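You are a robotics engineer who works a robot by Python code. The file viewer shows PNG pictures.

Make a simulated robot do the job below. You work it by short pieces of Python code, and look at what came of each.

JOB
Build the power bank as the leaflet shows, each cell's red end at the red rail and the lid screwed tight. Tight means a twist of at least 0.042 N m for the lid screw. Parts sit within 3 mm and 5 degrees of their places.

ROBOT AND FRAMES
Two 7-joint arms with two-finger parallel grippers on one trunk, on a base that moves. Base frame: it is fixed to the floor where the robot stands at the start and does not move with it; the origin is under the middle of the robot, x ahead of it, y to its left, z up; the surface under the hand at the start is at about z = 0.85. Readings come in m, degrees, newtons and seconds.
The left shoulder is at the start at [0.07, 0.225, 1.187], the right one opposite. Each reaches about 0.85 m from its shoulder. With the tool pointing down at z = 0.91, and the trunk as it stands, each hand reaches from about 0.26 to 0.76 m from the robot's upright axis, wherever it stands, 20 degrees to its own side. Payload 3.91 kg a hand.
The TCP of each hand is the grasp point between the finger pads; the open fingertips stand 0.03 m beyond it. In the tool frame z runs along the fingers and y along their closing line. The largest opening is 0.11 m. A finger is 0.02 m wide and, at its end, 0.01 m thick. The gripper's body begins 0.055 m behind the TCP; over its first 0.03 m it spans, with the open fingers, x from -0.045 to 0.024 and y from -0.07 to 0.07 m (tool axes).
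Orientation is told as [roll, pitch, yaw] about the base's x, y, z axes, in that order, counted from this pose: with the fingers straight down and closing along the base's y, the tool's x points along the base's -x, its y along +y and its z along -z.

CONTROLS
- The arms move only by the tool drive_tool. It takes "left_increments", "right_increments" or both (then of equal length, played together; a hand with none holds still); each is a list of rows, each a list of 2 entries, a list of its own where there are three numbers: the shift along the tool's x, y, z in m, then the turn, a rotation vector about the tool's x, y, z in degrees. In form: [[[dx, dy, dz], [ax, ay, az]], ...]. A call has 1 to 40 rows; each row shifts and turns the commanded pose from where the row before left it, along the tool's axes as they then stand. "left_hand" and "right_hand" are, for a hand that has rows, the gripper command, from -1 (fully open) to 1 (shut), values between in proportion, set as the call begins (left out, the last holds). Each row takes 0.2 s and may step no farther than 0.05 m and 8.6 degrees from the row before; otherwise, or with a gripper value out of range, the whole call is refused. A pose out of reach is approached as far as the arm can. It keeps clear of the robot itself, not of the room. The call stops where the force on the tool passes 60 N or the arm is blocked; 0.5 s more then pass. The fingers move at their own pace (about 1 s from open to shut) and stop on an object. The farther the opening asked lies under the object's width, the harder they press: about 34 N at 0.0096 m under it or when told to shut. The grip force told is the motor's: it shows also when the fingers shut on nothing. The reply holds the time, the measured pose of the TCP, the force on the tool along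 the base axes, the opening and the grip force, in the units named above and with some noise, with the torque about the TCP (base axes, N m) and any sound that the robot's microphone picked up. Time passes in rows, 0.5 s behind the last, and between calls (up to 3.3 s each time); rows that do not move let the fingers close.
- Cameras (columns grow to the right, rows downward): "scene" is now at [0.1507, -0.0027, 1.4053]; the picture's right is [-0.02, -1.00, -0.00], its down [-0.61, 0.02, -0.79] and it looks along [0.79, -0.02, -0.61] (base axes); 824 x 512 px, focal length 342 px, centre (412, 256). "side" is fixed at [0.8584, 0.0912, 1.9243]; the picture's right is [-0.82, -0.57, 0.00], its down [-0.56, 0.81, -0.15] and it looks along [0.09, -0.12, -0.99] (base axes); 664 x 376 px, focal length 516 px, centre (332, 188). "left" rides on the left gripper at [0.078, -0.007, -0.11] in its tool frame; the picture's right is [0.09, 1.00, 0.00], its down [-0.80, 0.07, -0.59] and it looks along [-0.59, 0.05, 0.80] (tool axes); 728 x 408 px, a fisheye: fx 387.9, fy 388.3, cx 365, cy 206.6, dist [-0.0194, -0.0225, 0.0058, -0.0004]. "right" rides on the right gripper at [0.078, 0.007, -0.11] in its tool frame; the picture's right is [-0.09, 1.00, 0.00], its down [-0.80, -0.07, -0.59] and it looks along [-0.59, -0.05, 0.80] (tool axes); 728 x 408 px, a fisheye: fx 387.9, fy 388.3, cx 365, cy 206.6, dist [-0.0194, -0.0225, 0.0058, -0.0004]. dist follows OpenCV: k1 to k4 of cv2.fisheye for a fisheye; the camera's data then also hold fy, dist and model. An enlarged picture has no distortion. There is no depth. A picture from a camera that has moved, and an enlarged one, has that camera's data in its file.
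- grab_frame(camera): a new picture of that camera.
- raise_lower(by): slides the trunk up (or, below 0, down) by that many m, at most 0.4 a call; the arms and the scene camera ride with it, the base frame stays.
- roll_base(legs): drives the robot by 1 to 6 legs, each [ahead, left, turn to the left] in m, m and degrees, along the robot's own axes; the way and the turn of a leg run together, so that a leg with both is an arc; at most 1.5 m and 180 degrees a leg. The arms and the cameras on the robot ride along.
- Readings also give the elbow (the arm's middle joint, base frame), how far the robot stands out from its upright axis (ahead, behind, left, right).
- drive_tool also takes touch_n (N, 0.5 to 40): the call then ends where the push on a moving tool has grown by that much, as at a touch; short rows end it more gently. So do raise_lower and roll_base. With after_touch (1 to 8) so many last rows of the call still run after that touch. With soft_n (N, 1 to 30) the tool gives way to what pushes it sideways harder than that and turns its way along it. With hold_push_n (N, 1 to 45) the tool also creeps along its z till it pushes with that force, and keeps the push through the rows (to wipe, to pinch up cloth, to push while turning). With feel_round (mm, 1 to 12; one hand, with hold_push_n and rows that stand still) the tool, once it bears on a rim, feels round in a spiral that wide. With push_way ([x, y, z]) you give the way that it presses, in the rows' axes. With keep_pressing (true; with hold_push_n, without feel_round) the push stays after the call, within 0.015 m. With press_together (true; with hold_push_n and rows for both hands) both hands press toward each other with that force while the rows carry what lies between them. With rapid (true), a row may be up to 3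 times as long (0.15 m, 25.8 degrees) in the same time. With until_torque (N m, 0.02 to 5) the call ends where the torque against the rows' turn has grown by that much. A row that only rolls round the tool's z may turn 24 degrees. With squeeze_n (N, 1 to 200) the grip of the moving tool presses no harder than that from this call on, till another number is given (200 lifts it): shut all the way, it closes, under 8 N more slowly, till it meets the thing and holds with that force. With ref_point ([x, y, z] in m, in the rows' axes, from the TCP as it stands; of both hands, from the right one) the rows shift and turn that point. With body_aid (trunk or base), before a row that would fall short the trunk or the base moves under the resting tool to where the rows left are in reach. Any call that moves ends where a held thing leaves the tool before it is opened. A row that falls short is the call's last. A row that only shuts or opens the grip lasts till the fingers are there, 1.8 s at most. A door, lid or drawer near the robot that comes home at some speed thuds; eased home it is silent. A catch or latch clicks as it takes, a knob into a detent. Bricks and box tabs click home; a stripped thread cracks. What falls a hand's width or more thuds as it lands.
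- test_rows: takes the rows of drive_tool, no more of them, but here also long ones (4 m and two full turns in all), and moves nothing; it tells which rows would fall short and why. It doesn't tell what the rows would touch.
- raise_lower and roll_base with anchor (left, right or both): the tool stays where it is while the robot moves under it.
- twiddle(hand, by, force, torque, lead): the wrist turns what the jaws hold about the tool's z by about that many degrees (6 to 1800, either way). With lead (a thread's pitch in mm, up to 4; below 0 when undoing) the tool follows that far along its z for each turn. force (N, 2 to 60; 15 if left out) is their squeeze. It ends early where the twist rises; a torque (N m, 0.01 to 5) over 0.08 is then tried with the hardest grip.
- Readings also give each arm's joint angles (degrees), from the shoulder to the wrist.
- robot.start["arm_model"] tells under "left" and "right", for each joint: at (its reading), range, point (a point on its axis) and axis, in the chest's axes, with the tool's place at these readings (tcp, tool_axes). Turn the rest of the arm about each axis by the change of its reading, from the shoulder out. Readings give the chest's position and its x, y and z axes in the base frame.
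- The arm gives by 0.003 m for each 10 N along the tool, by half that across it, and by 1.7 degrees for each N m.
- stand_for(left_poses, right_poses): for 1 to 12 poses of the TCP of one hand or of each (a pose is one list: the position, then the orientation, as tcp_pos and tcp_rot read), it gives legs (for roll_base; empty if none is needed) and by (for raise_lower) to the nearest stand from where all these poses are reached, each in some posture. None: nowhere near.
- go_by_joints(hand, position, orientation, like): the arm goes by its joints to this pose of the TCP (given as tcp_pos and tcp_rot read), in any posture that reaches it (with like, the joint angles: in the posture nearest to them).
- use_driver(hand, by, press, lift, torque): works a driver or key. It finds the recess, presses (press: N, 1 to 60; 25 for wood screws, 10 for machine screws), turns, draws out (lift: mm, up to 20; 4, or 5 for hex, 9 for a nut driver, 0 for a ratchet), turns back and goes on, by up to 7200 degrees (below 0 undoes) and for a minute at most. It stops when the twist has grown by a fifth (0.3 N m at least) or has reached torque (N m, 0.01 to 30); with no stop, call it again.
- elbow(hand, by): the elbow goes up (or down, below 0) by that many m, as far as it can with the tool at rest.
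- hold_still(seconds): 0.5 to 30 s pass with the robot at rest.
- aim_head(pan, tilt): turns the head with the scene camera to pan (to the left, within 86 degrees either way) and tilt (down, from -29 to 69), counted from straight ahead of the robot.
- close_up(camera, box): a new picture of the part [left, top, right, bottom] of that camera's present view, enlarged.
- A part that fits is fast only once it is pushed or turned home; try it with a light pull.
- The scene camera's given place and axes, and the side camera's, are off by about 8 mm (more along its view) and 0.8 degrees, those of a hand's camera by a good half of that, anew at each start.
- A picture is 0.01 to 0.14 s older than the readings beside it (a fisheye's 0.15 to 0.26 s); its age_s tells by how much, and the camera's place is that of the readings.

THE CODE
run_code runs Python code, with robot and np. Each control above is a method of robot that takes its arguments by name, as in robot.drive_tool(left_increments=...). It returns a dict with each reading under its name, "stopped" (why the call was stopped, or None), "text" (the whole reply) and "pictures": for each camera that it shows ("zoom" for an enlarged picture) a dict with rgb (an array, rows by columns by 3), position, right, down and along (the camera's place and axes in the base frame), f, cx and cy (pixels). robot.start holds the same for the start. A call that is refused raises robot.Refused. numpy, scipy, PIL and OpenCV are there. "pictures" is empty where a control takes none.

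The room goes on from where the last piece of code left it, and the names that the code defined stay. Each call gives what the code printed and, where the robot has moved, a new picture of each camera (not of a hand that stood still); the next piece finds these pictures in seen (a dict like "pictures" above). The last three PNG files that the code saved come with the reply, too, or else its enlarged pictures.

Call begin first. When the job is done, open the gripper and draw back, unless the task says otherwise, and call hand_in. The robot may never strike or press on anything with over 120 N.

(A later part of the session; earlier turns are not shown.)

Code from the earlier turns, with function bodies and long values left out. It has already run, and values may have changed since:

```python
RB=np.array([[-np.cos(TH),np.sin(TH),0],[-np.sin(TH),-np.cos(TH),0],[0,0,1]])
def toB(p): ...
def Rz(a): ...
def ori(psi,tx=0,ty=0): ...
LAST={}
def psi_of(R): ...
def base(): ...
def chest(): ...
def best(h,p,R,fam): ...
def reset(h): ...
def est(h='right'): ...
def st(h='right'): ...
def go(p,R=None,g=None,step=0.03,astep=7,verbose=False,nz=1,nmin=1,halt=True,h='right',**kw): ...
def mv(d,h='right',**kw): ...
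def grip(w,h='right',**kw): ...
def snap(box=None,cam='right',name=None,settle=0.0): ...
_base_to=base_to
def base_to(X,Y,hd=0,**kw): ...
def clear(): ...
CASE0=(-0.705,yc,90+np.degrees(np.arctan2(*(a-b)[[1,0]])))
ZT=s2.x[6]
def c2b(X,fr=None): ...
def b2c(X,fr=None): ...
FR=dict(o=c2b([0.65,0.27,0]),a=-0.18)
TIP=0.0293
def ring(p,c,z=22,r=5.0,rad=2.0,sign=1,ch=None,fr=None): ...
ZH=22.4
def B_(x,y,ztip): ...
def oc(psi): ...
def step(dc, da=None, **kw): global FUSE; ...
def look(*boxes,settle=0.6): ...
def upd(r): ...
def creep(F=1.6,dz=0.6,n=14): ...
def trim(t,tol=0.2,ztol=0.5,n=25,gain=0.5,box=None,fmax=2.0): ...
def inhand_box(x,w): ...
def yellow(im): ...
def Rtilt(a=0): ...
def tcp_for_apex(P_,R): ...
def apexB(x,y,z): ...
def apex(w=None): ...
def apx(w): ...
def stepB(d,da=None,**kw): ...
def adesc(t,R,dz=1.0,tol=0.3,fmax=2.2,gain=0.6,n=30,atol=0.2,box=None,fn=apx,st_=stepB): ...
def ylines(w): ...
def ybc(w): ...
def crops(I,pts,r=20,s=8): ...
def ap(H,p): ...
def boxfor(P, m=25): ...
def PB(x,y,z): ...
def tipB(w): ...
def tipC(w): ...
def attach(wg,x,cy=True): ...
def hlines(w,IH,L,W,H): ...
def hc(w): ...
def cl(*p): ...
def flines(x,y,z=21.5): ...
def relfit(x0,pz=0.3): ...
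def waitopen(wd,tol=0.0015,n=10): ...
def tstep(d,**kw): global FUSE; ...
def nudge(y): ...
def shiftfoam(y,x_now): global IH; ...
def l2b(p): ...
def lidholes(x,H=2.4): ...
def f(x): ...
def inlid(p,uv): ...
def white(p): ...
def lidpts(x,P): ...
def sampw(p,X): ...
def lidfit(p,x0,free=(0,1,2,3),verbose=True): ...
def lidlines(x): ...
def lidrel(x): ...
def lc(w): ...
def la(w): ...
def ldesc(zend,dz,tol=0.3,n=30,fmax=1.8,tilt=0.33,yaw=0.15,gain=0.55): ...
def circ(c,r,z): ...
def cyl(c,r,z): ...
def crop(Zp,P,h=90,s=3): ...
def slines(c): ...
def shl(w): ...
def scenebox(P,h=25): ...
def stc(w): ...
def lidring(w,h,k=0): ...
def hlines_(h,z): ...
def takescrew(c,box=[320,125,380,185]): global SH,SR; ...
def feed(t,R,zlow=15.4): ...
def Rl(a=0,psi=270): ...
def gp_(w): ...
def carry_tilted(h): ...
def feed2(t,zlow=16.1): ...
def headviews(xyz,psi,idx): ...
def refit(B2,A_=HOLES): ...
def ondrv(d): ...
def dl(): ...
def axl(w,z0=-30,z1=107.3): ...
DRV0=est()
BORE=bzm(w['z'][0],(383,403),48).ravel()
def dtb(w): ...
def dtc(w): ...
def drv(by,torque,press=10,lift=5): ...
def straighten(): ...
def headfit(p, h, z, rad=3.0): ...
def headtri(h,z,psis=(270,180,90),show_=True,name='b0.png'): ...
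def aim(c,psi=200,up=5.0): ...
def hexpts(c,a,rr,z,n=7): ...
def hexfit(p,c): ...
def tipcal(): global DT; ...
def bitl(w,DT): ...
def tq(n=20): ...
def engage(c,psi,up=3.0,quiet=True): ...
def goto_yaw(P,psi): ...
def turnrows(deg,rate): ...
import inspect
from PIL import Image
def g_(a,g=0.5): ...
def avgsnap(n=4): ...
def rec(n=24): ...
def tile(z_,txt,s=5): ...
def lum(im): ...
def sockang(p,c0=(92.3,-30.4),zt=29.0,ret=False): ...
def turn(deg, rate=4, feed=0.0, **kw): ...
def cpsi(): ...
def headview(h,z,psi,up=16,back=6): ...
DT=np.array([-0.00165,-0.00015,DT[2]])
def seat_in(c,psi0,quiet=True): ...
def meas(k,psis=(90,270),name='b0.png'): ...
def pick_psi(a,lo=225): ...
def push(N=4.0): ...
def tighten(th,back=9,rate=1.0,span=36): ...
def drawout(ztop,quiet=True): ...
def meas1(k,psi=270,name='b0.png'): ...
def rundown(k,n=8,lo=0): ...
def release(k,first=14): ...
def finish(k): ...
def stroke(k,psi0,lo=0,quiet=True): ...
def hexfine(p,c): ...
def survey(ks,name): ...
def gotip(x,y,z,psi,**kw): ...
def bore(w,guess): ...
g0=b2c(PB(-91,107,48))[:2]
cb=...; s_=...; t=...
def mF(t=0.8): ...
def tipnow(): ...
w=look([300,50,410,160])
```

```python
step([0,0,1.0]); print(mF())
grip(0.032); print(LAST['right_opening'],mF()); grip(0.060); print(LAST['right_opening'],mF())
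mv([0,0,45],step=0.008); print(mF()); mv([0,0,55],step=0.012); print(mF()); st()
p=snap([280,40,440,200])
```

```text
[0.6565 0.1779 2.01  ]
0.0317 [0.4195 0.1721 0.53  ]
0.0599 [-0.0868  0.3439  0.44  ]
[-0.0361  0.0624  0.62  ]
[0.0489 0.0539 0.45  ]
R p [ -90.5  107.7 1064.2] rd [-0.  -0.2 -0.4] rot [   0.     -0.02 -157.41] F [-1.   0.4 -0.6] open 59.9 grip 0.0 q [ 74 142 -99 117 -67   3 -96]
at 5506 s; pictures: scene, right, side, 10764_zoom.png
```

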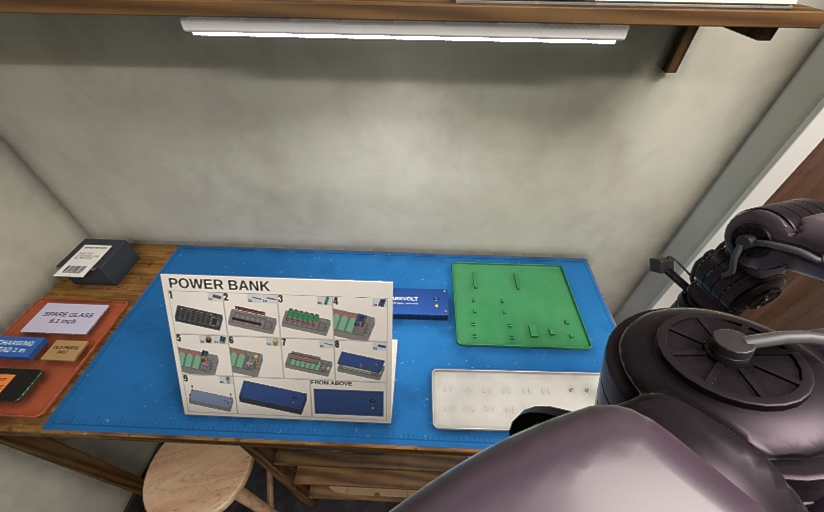

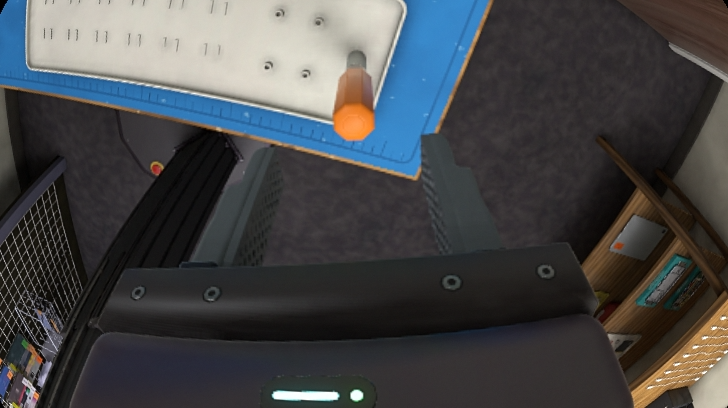

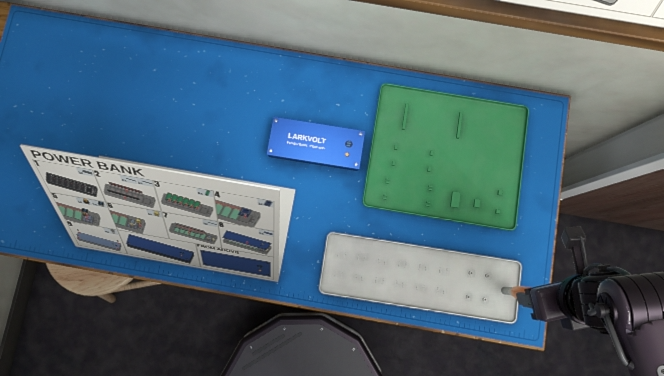

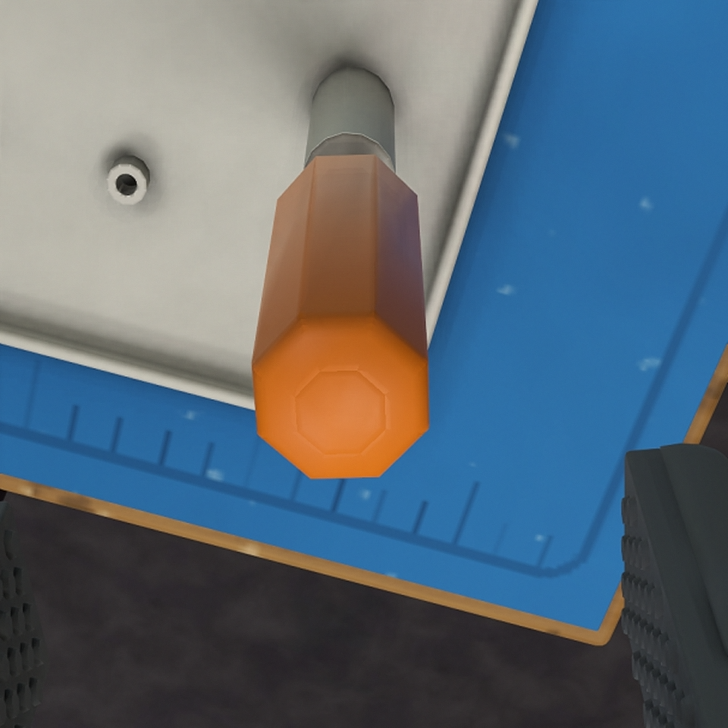

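```python
print(CASE0, TIP, ZH)
mv([0,0,20]); go(PB(-250,220,230),ori(170)); go(PB(-440,320,200),ori(120)); go(PB(-520,335,130),ori(90)); w=look(); print(w['n']); st(); print(clear())
```

```text
(-0.705, np.float64(0.3094849286328339), np.float64(85.34851839587607)) 0.0293 22.4
36
R p [-521.1  333.6  983. ] rd [ 0.3 -0.7  1.6] rot [-0.18 -0.08 89.87] F [ 0.2 -0.2 -1.1] open 59.9 grip 0.1 q [ 74  52 -90  68 -75  -4  56]
[np.float64(0.084), np.float64(0.323)]
at 5513 s; pictures: scene, right, side, 10771_zoom.png, 10772_zoom.png
```

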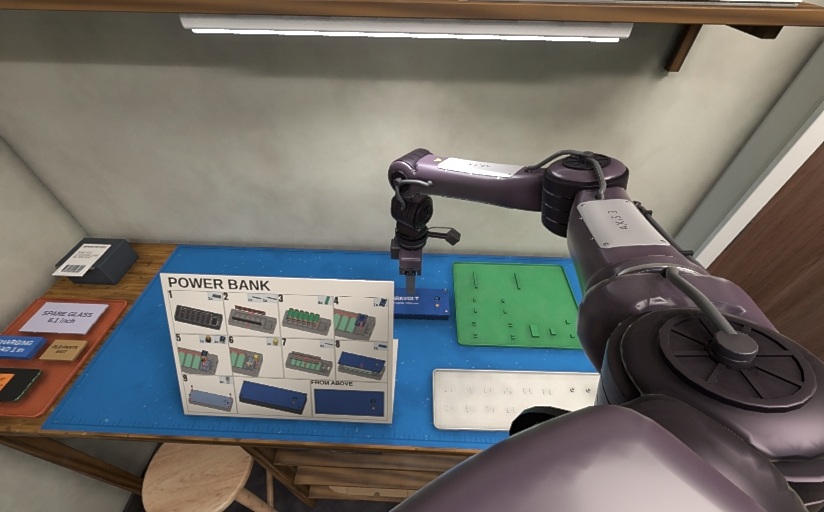

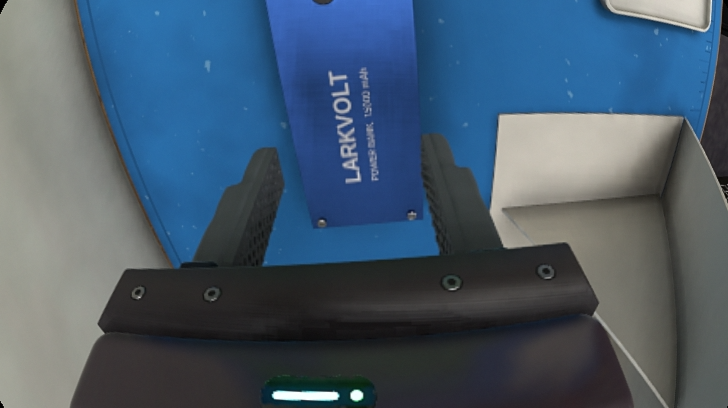

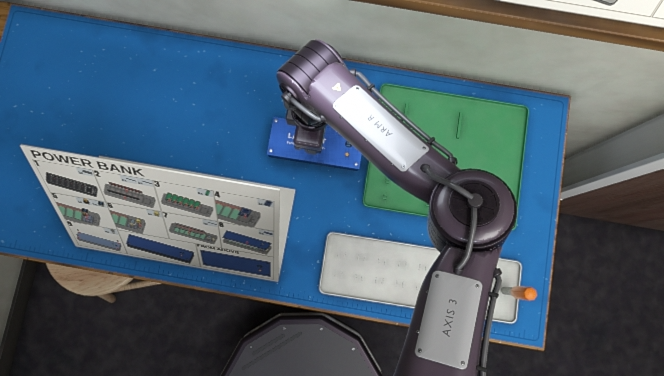

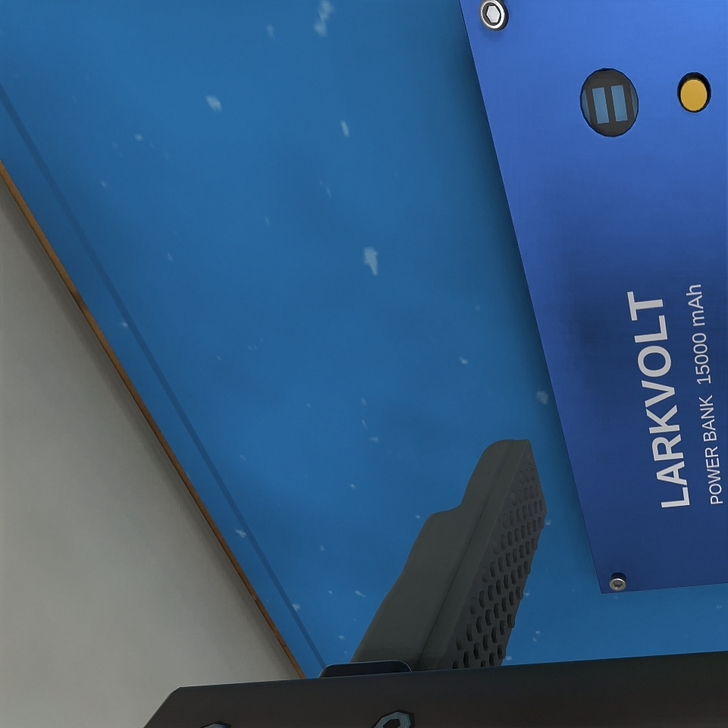

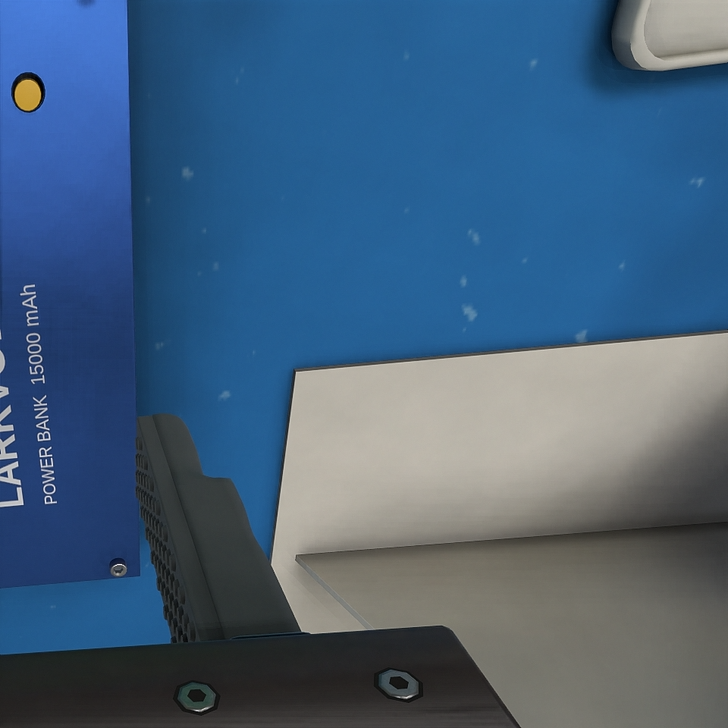

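```python
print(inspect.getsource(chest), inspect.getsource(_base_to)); print(chest()[0], B_() if callable(B_) else B_)
for X in (-527,-600,-660,-700,-715,-726):
    p=PB(X,335 if X>-550 else 314,34); cp,cR=chest()
    out=[]
    for d in ([0,0,0],[0,0,-0.03],[0,0,-0.06],[-0.03,-0.01,-0.06]):
        m,q,e=best('right',cR.T@(p-cp-np.array(d)),cR.T@ori(86),'up'); out.append((int(m),None if q is None else int(q[3])))
    print(X,out)
```

```text
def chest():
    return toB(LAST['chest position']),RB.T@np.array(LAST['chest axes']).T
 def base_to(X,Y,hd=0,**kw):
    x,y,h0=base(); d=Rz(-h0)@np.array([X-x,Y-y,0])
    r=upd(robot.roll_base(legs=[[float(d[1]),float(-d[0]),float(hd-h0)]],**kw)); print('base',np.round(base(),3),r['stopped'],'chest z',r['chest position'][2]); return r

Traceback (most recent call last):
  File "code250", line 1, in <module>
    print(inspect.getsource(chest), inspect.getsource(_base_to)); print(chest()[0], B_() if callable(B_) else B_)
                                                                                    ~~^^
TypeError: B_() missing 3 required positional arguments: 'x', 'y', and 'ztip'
at 5513 s; pictures: none, as the robot has not moved
```

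```python
print(chest()[0], base())
for X in (-527,-600,-660,-700,-715,-726):
    p=PB(X,335 if X>-550 else 314,34); cp,cR=chest()
    out=[]
    for d in ([0,0,0],[0,0,-0.03],[0,0,-0.06],[-0.03,-0.01,-0.06],[-0.06,-0.01,-0.03]):
        m,q,e=best('right',cR.T@(p-cp-np.array(d)),cR.T@ori(86),'up'); out.append((int(m),None if q is None else int(q[3])))
    print(X,out)
print(LAST['stands out'],toB(LAST['left_tcp_pos']),toB(LAST['left_elbow']))
```

```text
[-0.4648 -0.3215  1.378 ] (np.float64(-0.4636103138104887), np.float64(-0.32458047835404424), 40.7)
-527 [(30, 54), (27, 59), (25, 64), (25, 65), (28, 63)]
-600 [(28, 47), (25, 53), (25, 59), (25, 61), (26, 61)]
-660 [(23, 25), (25, 36), (23, 43), (24, 48), (25, 49)]
-700 [(-99, None), (10, 17), (20, 25), (22, 34), (25, 39)]
-715 [(-99, None), (-99, None), (10, 17), (20, 23), (25, 32)]
-726 [(-99, None), (-99, None), (0, 20), (15, 21), (23, 25)]
[0.594, 0.265, 0.575, 0.513] [-0.9652 -0.2559  1.2048] [-0.9265 -0.5457  1.4884]
at 5513 s; pictures: none, as the robot has not moved
```

```python
go(PB(-490,335,200),ori(90)); grip(0.100)
r=upd(robot.raise_lower(by=1.32-LAST['chest position'][2])); reset('right'); reset('left'); print(r['stopped'],LAST['chest position'])
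base_to(-0.495,-0.335,40); st(); w=look(); print(w['ok'],w['n'],clear())
go(PB(-527,335,75),ori(91)); w=look(); print(w['n'],clear())
for X,Y in ((-580,333),(-630,328),(-680,320),(-712,314)):
    go(PB(X,Y,75),ori(91-6*(-527-X)/185),step=0.005,touch_n=6); w=look(); print(X,w['n'],np.round(tipB(w),1),np.round(w['F'],1),clear(),LAST['right_joint angles'])
    if clear()[0]<0.02: break
```

```text
None [0.7054, 0.4656, 1.3152]
base [-0.494 -0.335 40.3  ] None chest z 1.3149
R p [-511.5  324.7  985.7] rd [0. 0. 0.] rot [ 0.3  0.  89.1] F [-0.3 -0.2  0.1] open 100.1 grip 0.1 q [ 87  60 -98  77 -79   1  58]
True 39 [np.float64(0.078), np.float64(0.298)]
32 [np.float64(0.11), np.float64(0.304)]
-580 24 [-580.1  331.5   44.6] [ 0.8  0.4 -0.3] [np.float64(0.087), np.float64(0.332)] [82.0, 44.6, -101.8, 61.9, -71.9, 2.6, 59.2]
-630 18 [-630.   328.1   46.1] [-0.   0.4  0.4] [np.float64(0.076), np.float64(0.361)] [81.6, 35.9, -100.9, 53.5, -73.0, 3.7, 61.3]
-680 13 [-679.4  320.2   45.8] [-1.   0.9 -1.4] [np.float64(0.065), np.float64(0.386)] [81.2, 25.9, -100.7, 42.8, -73.9, 5.3, 62.8]
-712 7 [-713.4  314.    46.3] [ 0.7 -0.7 -0.1] [np.float64(0.059), np.float64(0.403)] [81.0, 17.9, -101.6, 33.4, -74.3, 6.9, 62.8]
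at 5536 s; pictures: scene, right, left, side, 10797_zoom.png, 10800_zoom.png, 10801_zoom.png
```

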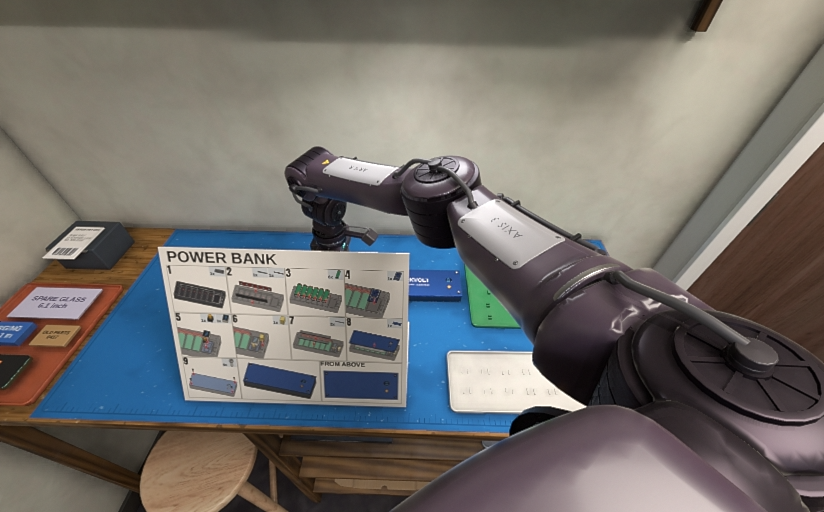

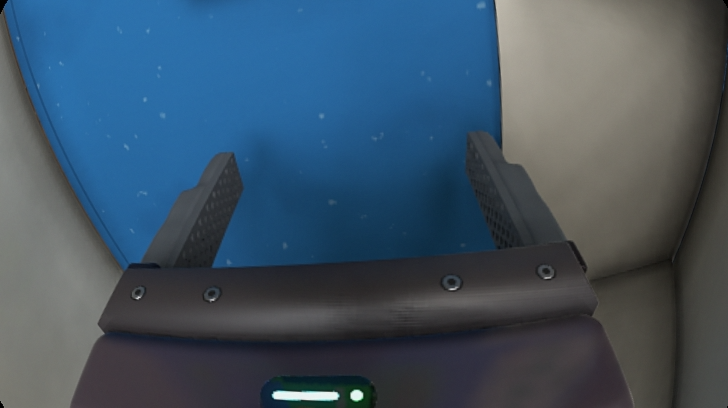

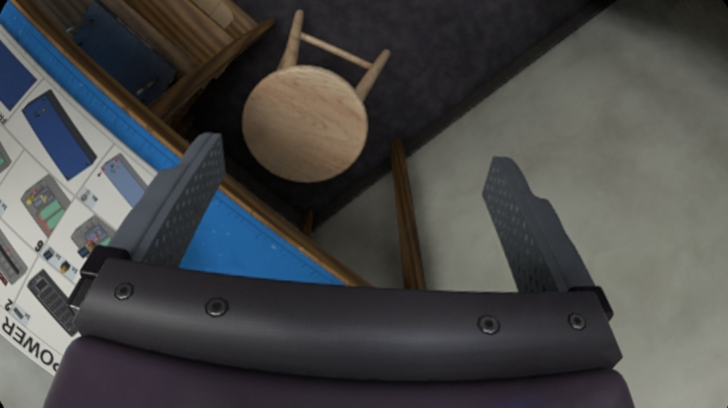

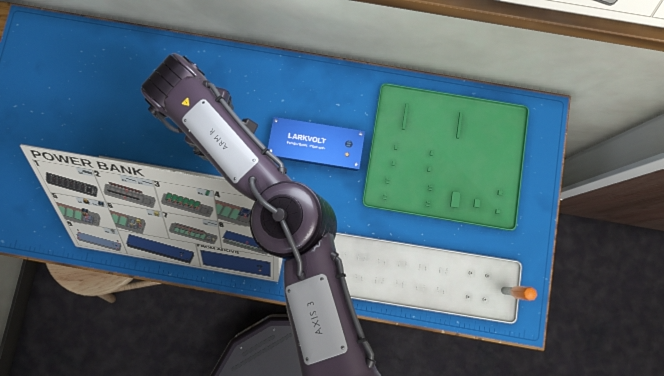

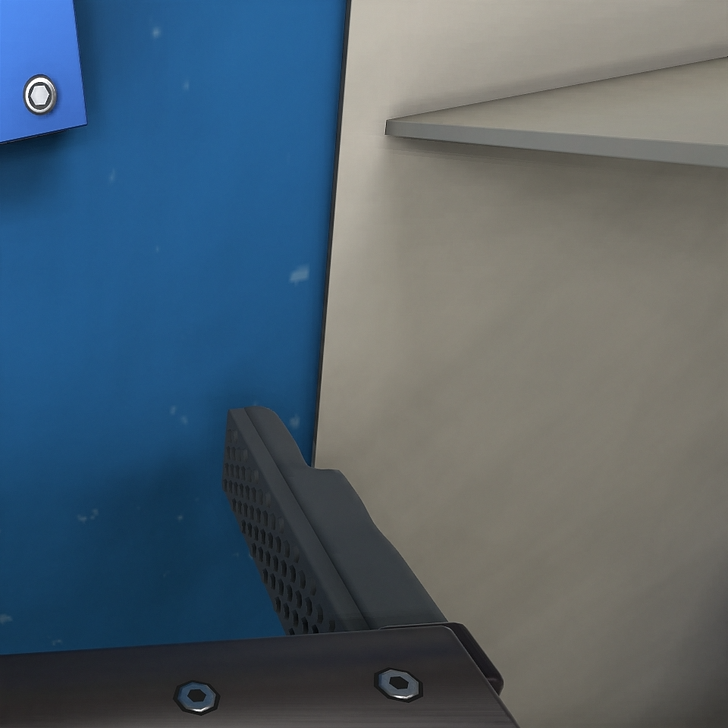

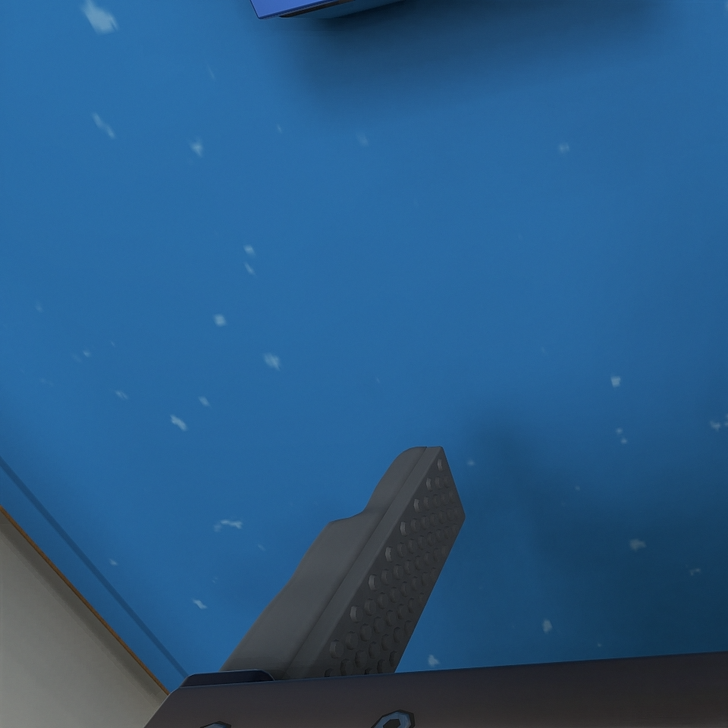

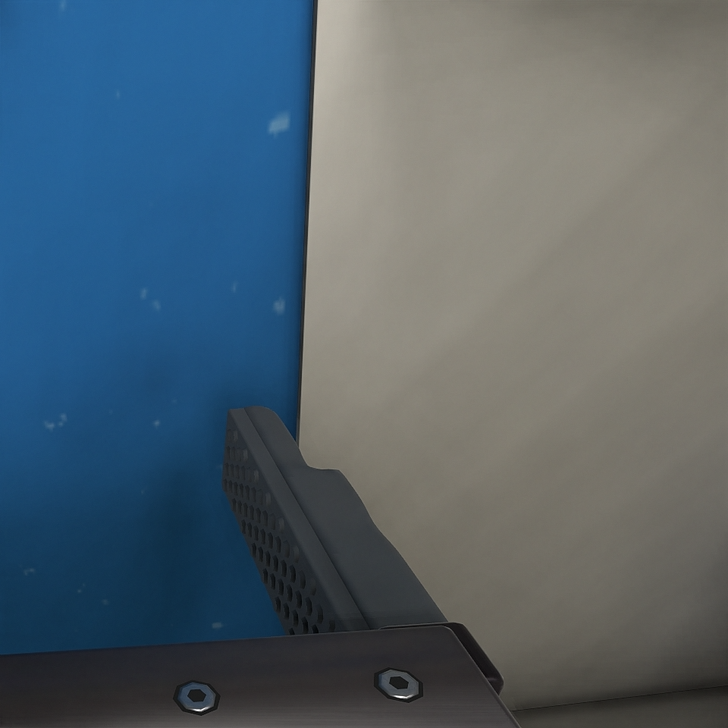

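```python
for z in (60,48,38):
    go(PB(-712,314,z),ori(86),step=0.004,touch_n=5); w=look(); print(z,w['n'],np.round(tipB(w),1),np.round(w['F'],1),clear(),LAST['right_joint angles'])
go(PB(-712,314,75),ori(86),step=0.008)
go(PB(-630,328,75),ori(89),step=0.01); w=look()
gc=c2b([-7.8,-0.2,0]); Rg=oc(90)
go(gc+[0,0,0.075],Rg,step=0.01); w=look(); print(w['n'],np.round(b2c(w['tcp']),1))
go(gc+[0,0,0.064],Rg,step=0.01); w=look(); print(w['n'],np.round(b2c(w['tcp']),1))
grip(0.106); print(LAST['right_opening'])
```

```text
60 8 [-711.4  314.4   30.4] [0.8 0.8 1. ] [np.float64(0.046), np.float64(0.402)] [79.3, 16.2, -102.7, 30.0, -72.9, 8.0, 60.5]
48 6 [-712.6  313.7   18.5] [ 0.2  0.2 -0.8] [np.float64(0.036), np.float64(0.405)] [79.0, 14.6, -106.9, 28.4, -70.7, 11.6, 61.8]
38 6 [-712.2  314.5    8.8] [-0.   1.1 -0.5] [np.float64(0.028), np.float64(0.404)] [77.9, 13.8, -107.5, 26.4, -69.5, 12.4, 60.6]
34 [-7.5 -0.9 74.4]
31 [-8.1 -0.3 64.2]
0.106
at 5552 s; pictures: scene, right, side, 10823_zoom.png, 10826_zoom.png, 10827_zoom.png
```

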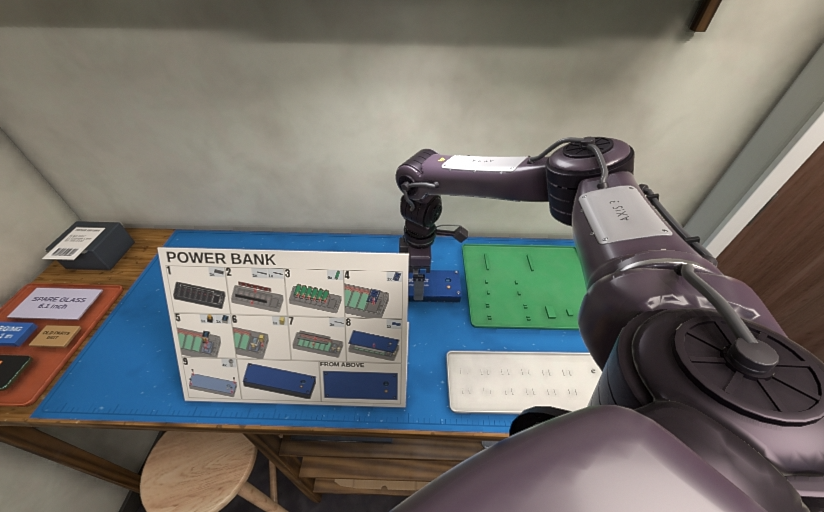

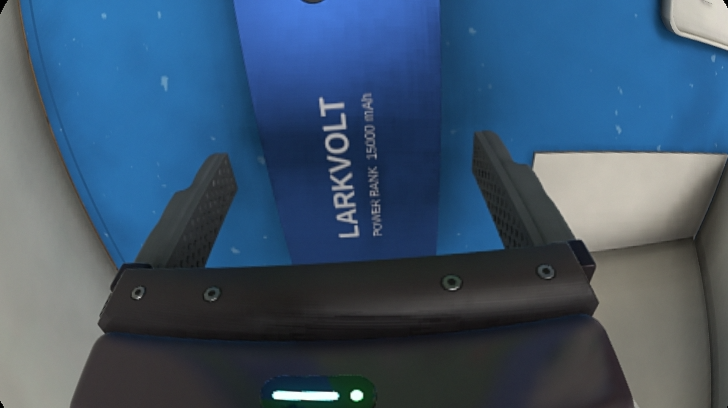

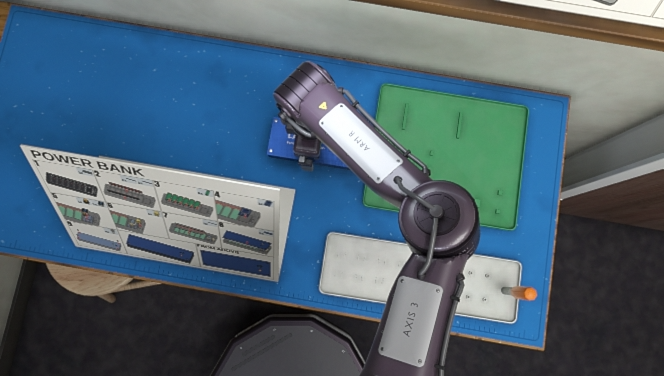

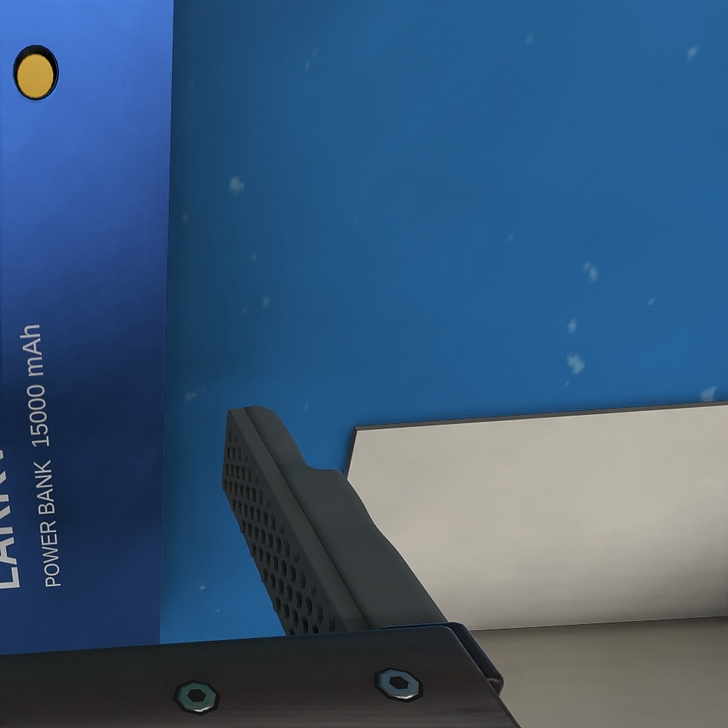

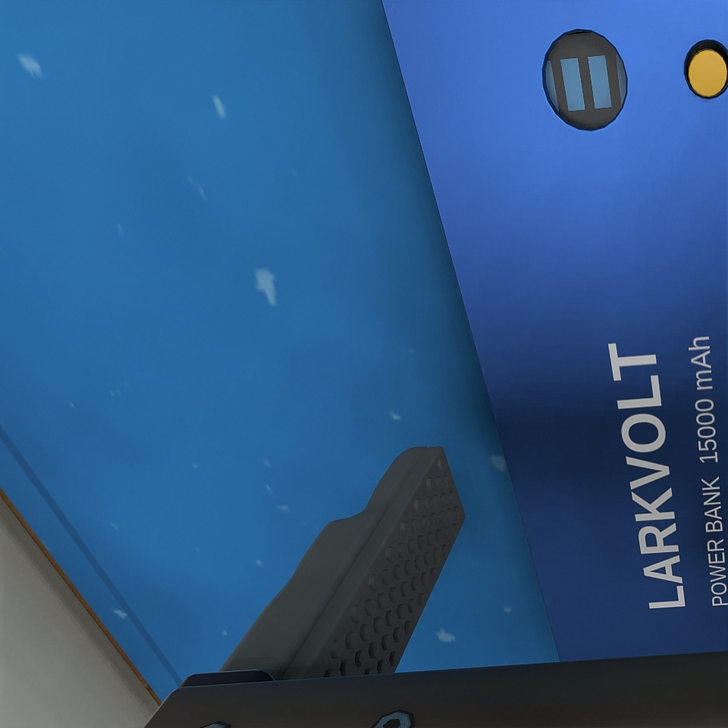

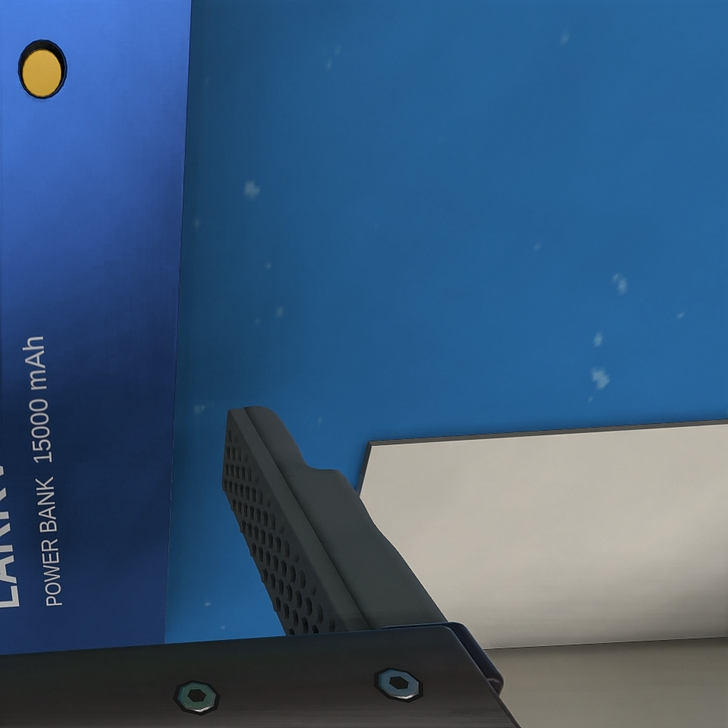

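```python
go(gc+[0,0,0.037],Rg,step=0.004,touch_n=4); w=look(); print(w['n'],np.round(b2c(w['tcp']),1),mF())
go(gc+[0,0,0.037],Rg); grip(0.084,squeeze_n=6); print(LAST['right_opening'],mF())
grip(0,squeeze_n=6); print(LAST['right_opening'],LAST['right_grip_force'],mF())
grip(0,squeeze_n=28); print(LAST['right_opening'],LAST['right_grip_force'],mF())
w0=look([250,0,450,200]); print(np.round(b2c(w0['tcp']),1))
for i in range(4):
    go(est()[0]+[0,0,0.002],step=0.0005); F_=mF(1.5); print(np.round(F_,2),LAST['right_wrist_torque'])
w1=look([250,0,450,200]); print(np.round(b2c(w1['tcp']),1))
T_=np.mean([RB.T@np.array(upd(robot.hold_still(seconds=0.5))['right_wrist_torque']) for _ in range(12)],0); print(T_)
Image.fromarray(np.hstack([w0['w'][0]['rgb'],w1['w'][0]['rgb']])).save('b0.png')
```

```text
19 [-7.5 -0.4 36.3] [0.107  0.0587 0.25  ]
0.0838 [-0.2802 -0.2966  0.32  ]
0.0819 6.7 [-0.5392 -0.3695  0.18  ]
0.0818 26.1 [ 1.4894 -0.8911  0.7   ]
[-7.4 -0.1 37.9]
[-0.04  0.05 -4.43] [-0.03, 0.0, 0.03]
[ 0.11 -0.01 -4.9 ] [0.0, -0.01, 0.01]
[ 0.03  0.24 -5.69] [0.04, -0.02, 0.02]
[ 0.07  0.13 -5.8 ] [0.01, -0.05, -0.03]
[-9.4  0.5 43.4]
[-0.0141  0.0112 -0.0042]
at 5587 s; pictures: scene, right, side, b0.png
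```

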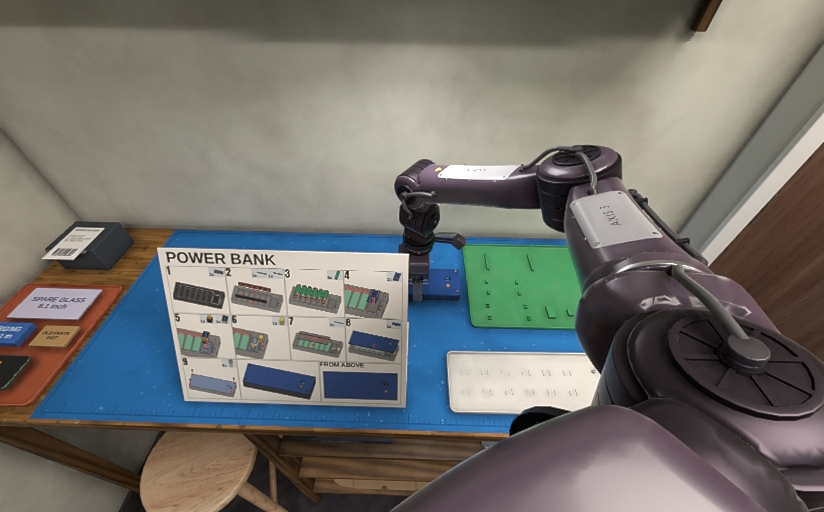

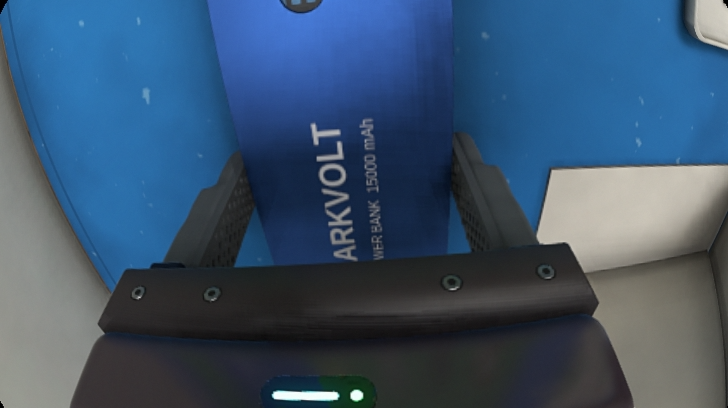

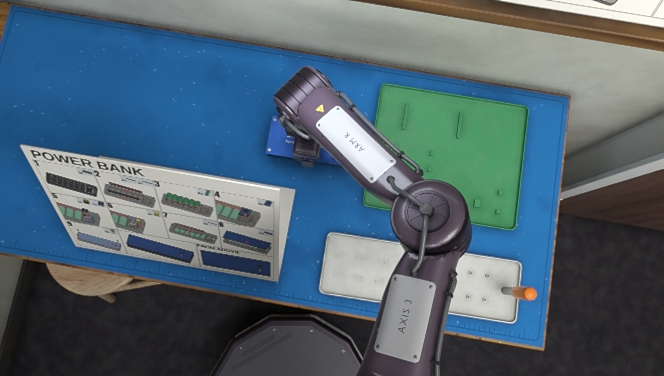

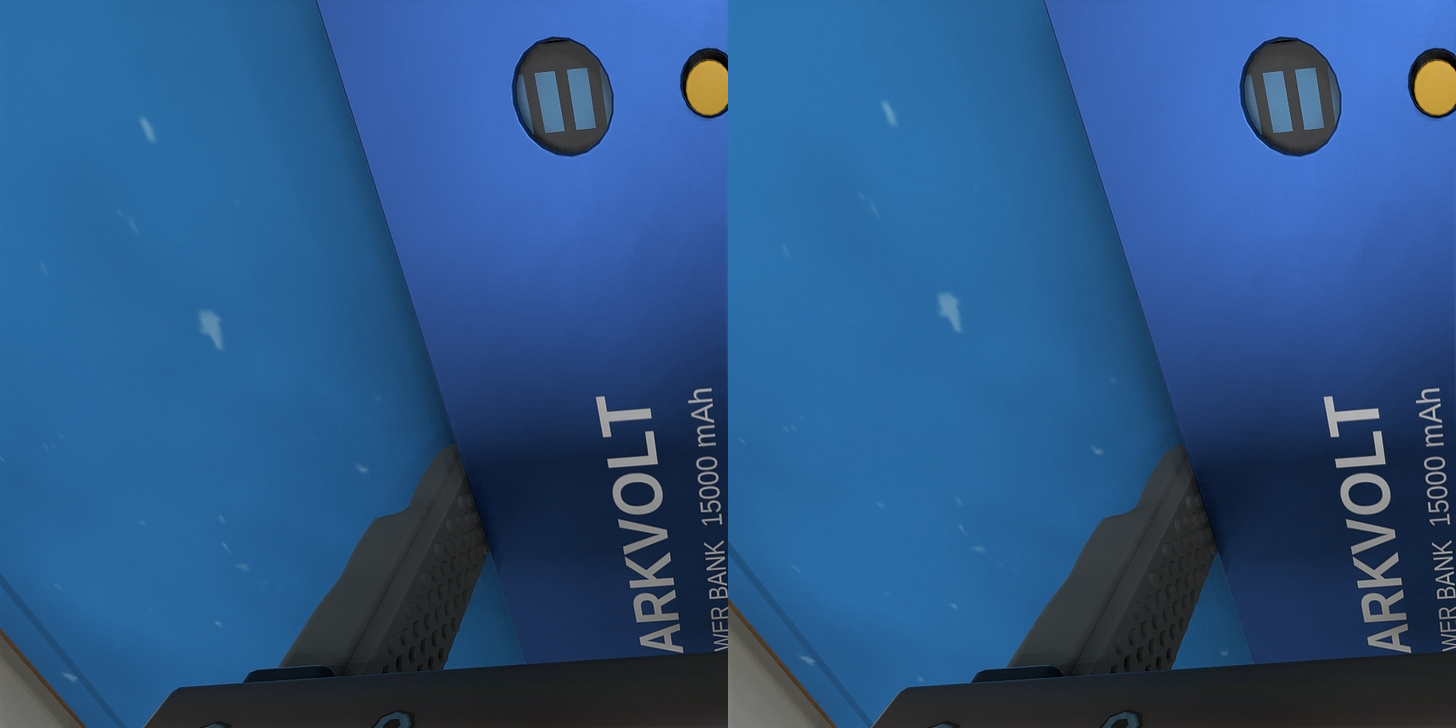

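```python
p0=est()[0].copy(); p1=PB(-706,315,45); ps0=90+FR['a']
for s_ in (0.25,0.5,0.75,1.0):
    go(p0+(p1-p0)*s_,ori(ps0+(86-ps0)*s_),step=0.003,touch_n=6); w=look(); print(s_,w['n'],np.round(tipB(w),1),np.round(mF(),1),clear(),LAST['right_opening'],LAST['right_joint angles'])
    if clear()[0]<0.022: break
Image.fromarray(np.hstack([w1['w'][0]['rgb'],w['w'][0]['rgb']])).save('b1.png')
```

```text
0.25 14 [-572.   329.8   15.8] [-0.1  0.4 -5.7] [np.float64(0.075), np.float64(0.322)] 0.0818 [78.3, 44.6, -101.5, 60.4, -68.7, 2.2, 57.2]
0.5 14 [-618.2  325.8   14.2] [ 0.1 -0.1 -5.5] [np.float64(0.059), np.float64(0.348)] 0.0818 [77.8, 37.1, -100.5, 53.7, -69.3, 2.5, 59.6]
0.75 8 [-661.7  319.5   16.4] [ 0.1 -0.  -5.6] [np.float64(0.048), np.float64(0.374)] 0.0818 [78.0, 27.9, -100.5, 44.2, -71.1, 3.8, 60.6]
1.0 5 [-706.   314.9   16.7] [-0.  -0.2 -5.7] [np.float64(0.037), np.float64(0.398)] 0.0818 [78.3, 16.8, -103.4, 30.3, -71.4, 8.5, 60.8]
at 5608 s; pictures: scene, right, side, b1.png
```

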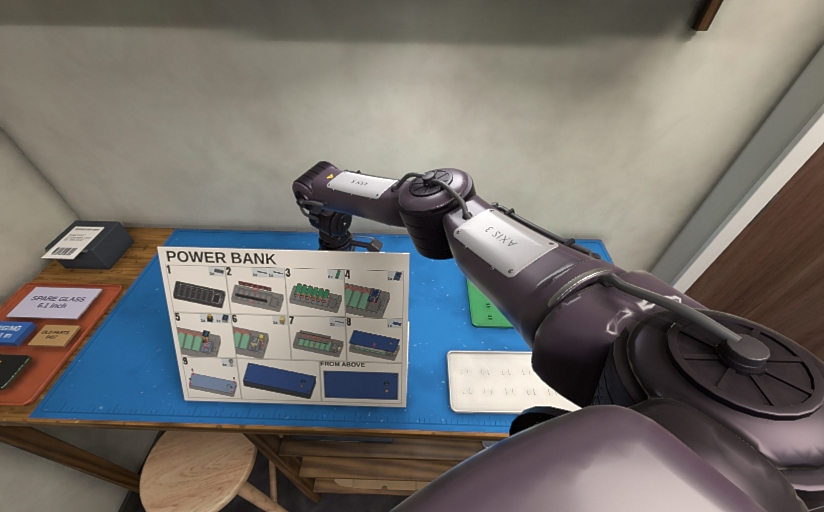

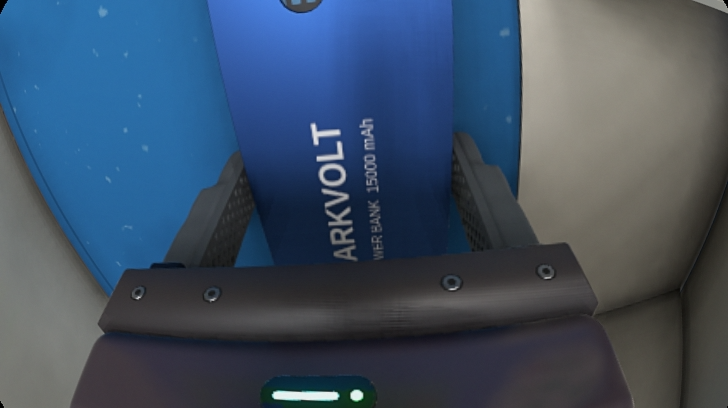

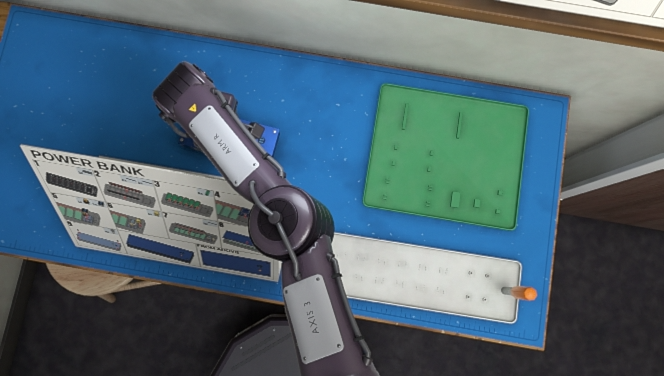

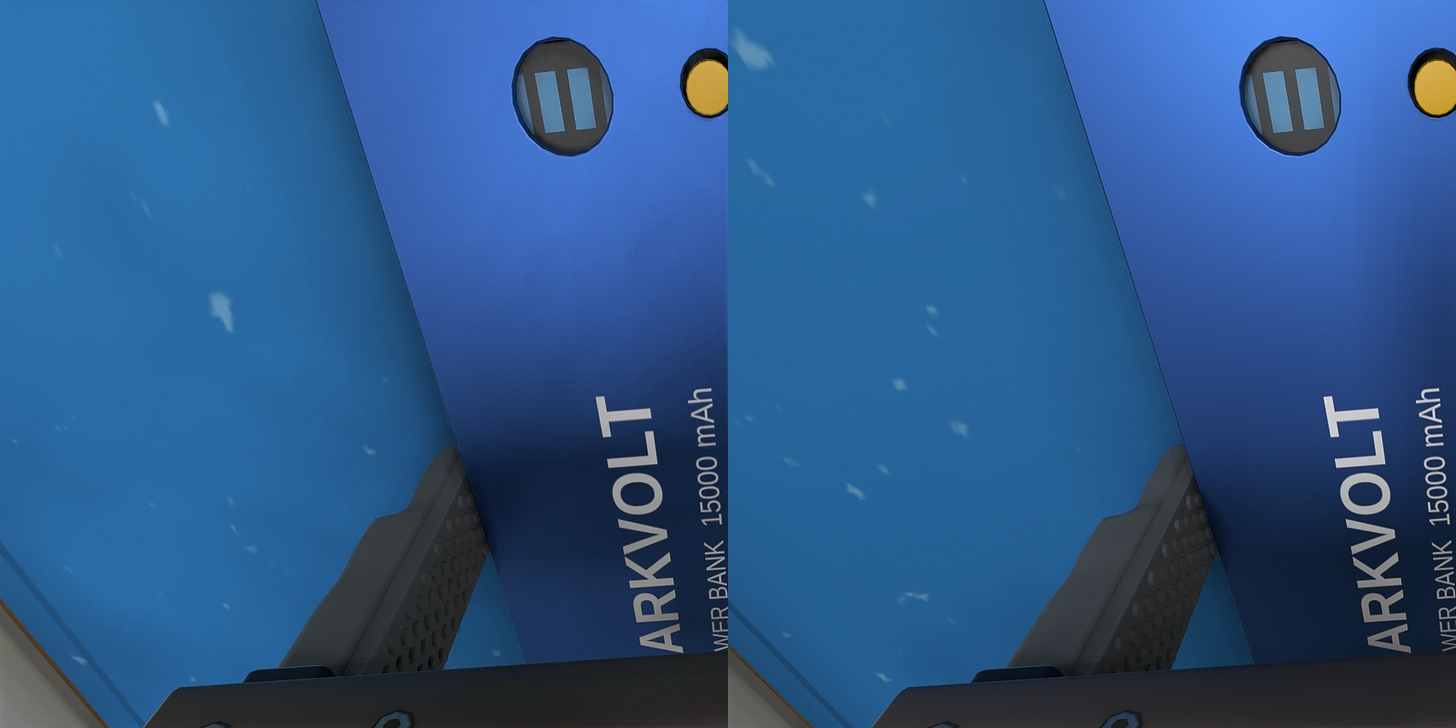

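```python
for i in range(18):
    go(est()[0]-[0,0,0.0010],step=0.0005); F_=mF(); print(round((est()[0][2]-ZT)*1000,1),np.round(F_,1),clear()[0])
    if F_[2]>-0.2: break
if F_[2]>-0.2:
    grip(0,squeeze_n=5); print(mF()); grip(0.088); print(LAST['right_opening'],mF()); grip(0.102); print(LAST['right_opening'],mF())
    go(est()[0]+[0,0,0.045],step=0.004,touch_n=5); print(mF(),clear())
    go(PB(-690,325,150),ori(88),step=0.01); w=look(); print(w['n'],clear())
```

```text
45.0 [-0.3 -0.  -5.6] 0.035
44.0 [-0.2  0.1 -5.5] 0.035
43.0 [-0.1 -0.  -5.7] 0.035
42.0 [-0.   0.  -5.9] 0.032
41.0 [-0.  -0.1 -5.7] 0.032
40.0 [-0.1 -0.4 -5.4] 0.032
39.0 [-0.   0.3 -5.7] 0.032
38.0 [ 0.2  0.1 -6. ] 0.03
37.0 [-0.2  0.2 -5.5] 0.03
36.0 [ 0.2 -0.3 -3.5] 0.03
35.0 [ 0.7  0.5 -2. ] 0.028
34.0 [ 1.5 -1.4  1. ] 0.028
[ 1.8433 -0.9876  0.81  ]
0.088 [ 0.2254 -0.3342  0.27  ]
0.1024 [ 0.1746 -0.0304  0.39  ]
[0.2859 0.0596 0.43  ] [np.float64(0.061), np.float64(0.399)]
11 [np.float64(0.068), np.float64(0.406)]
at 5643 s; pictures: scene, right, side, 10926_zoom.png, 10927_zoom.png
```

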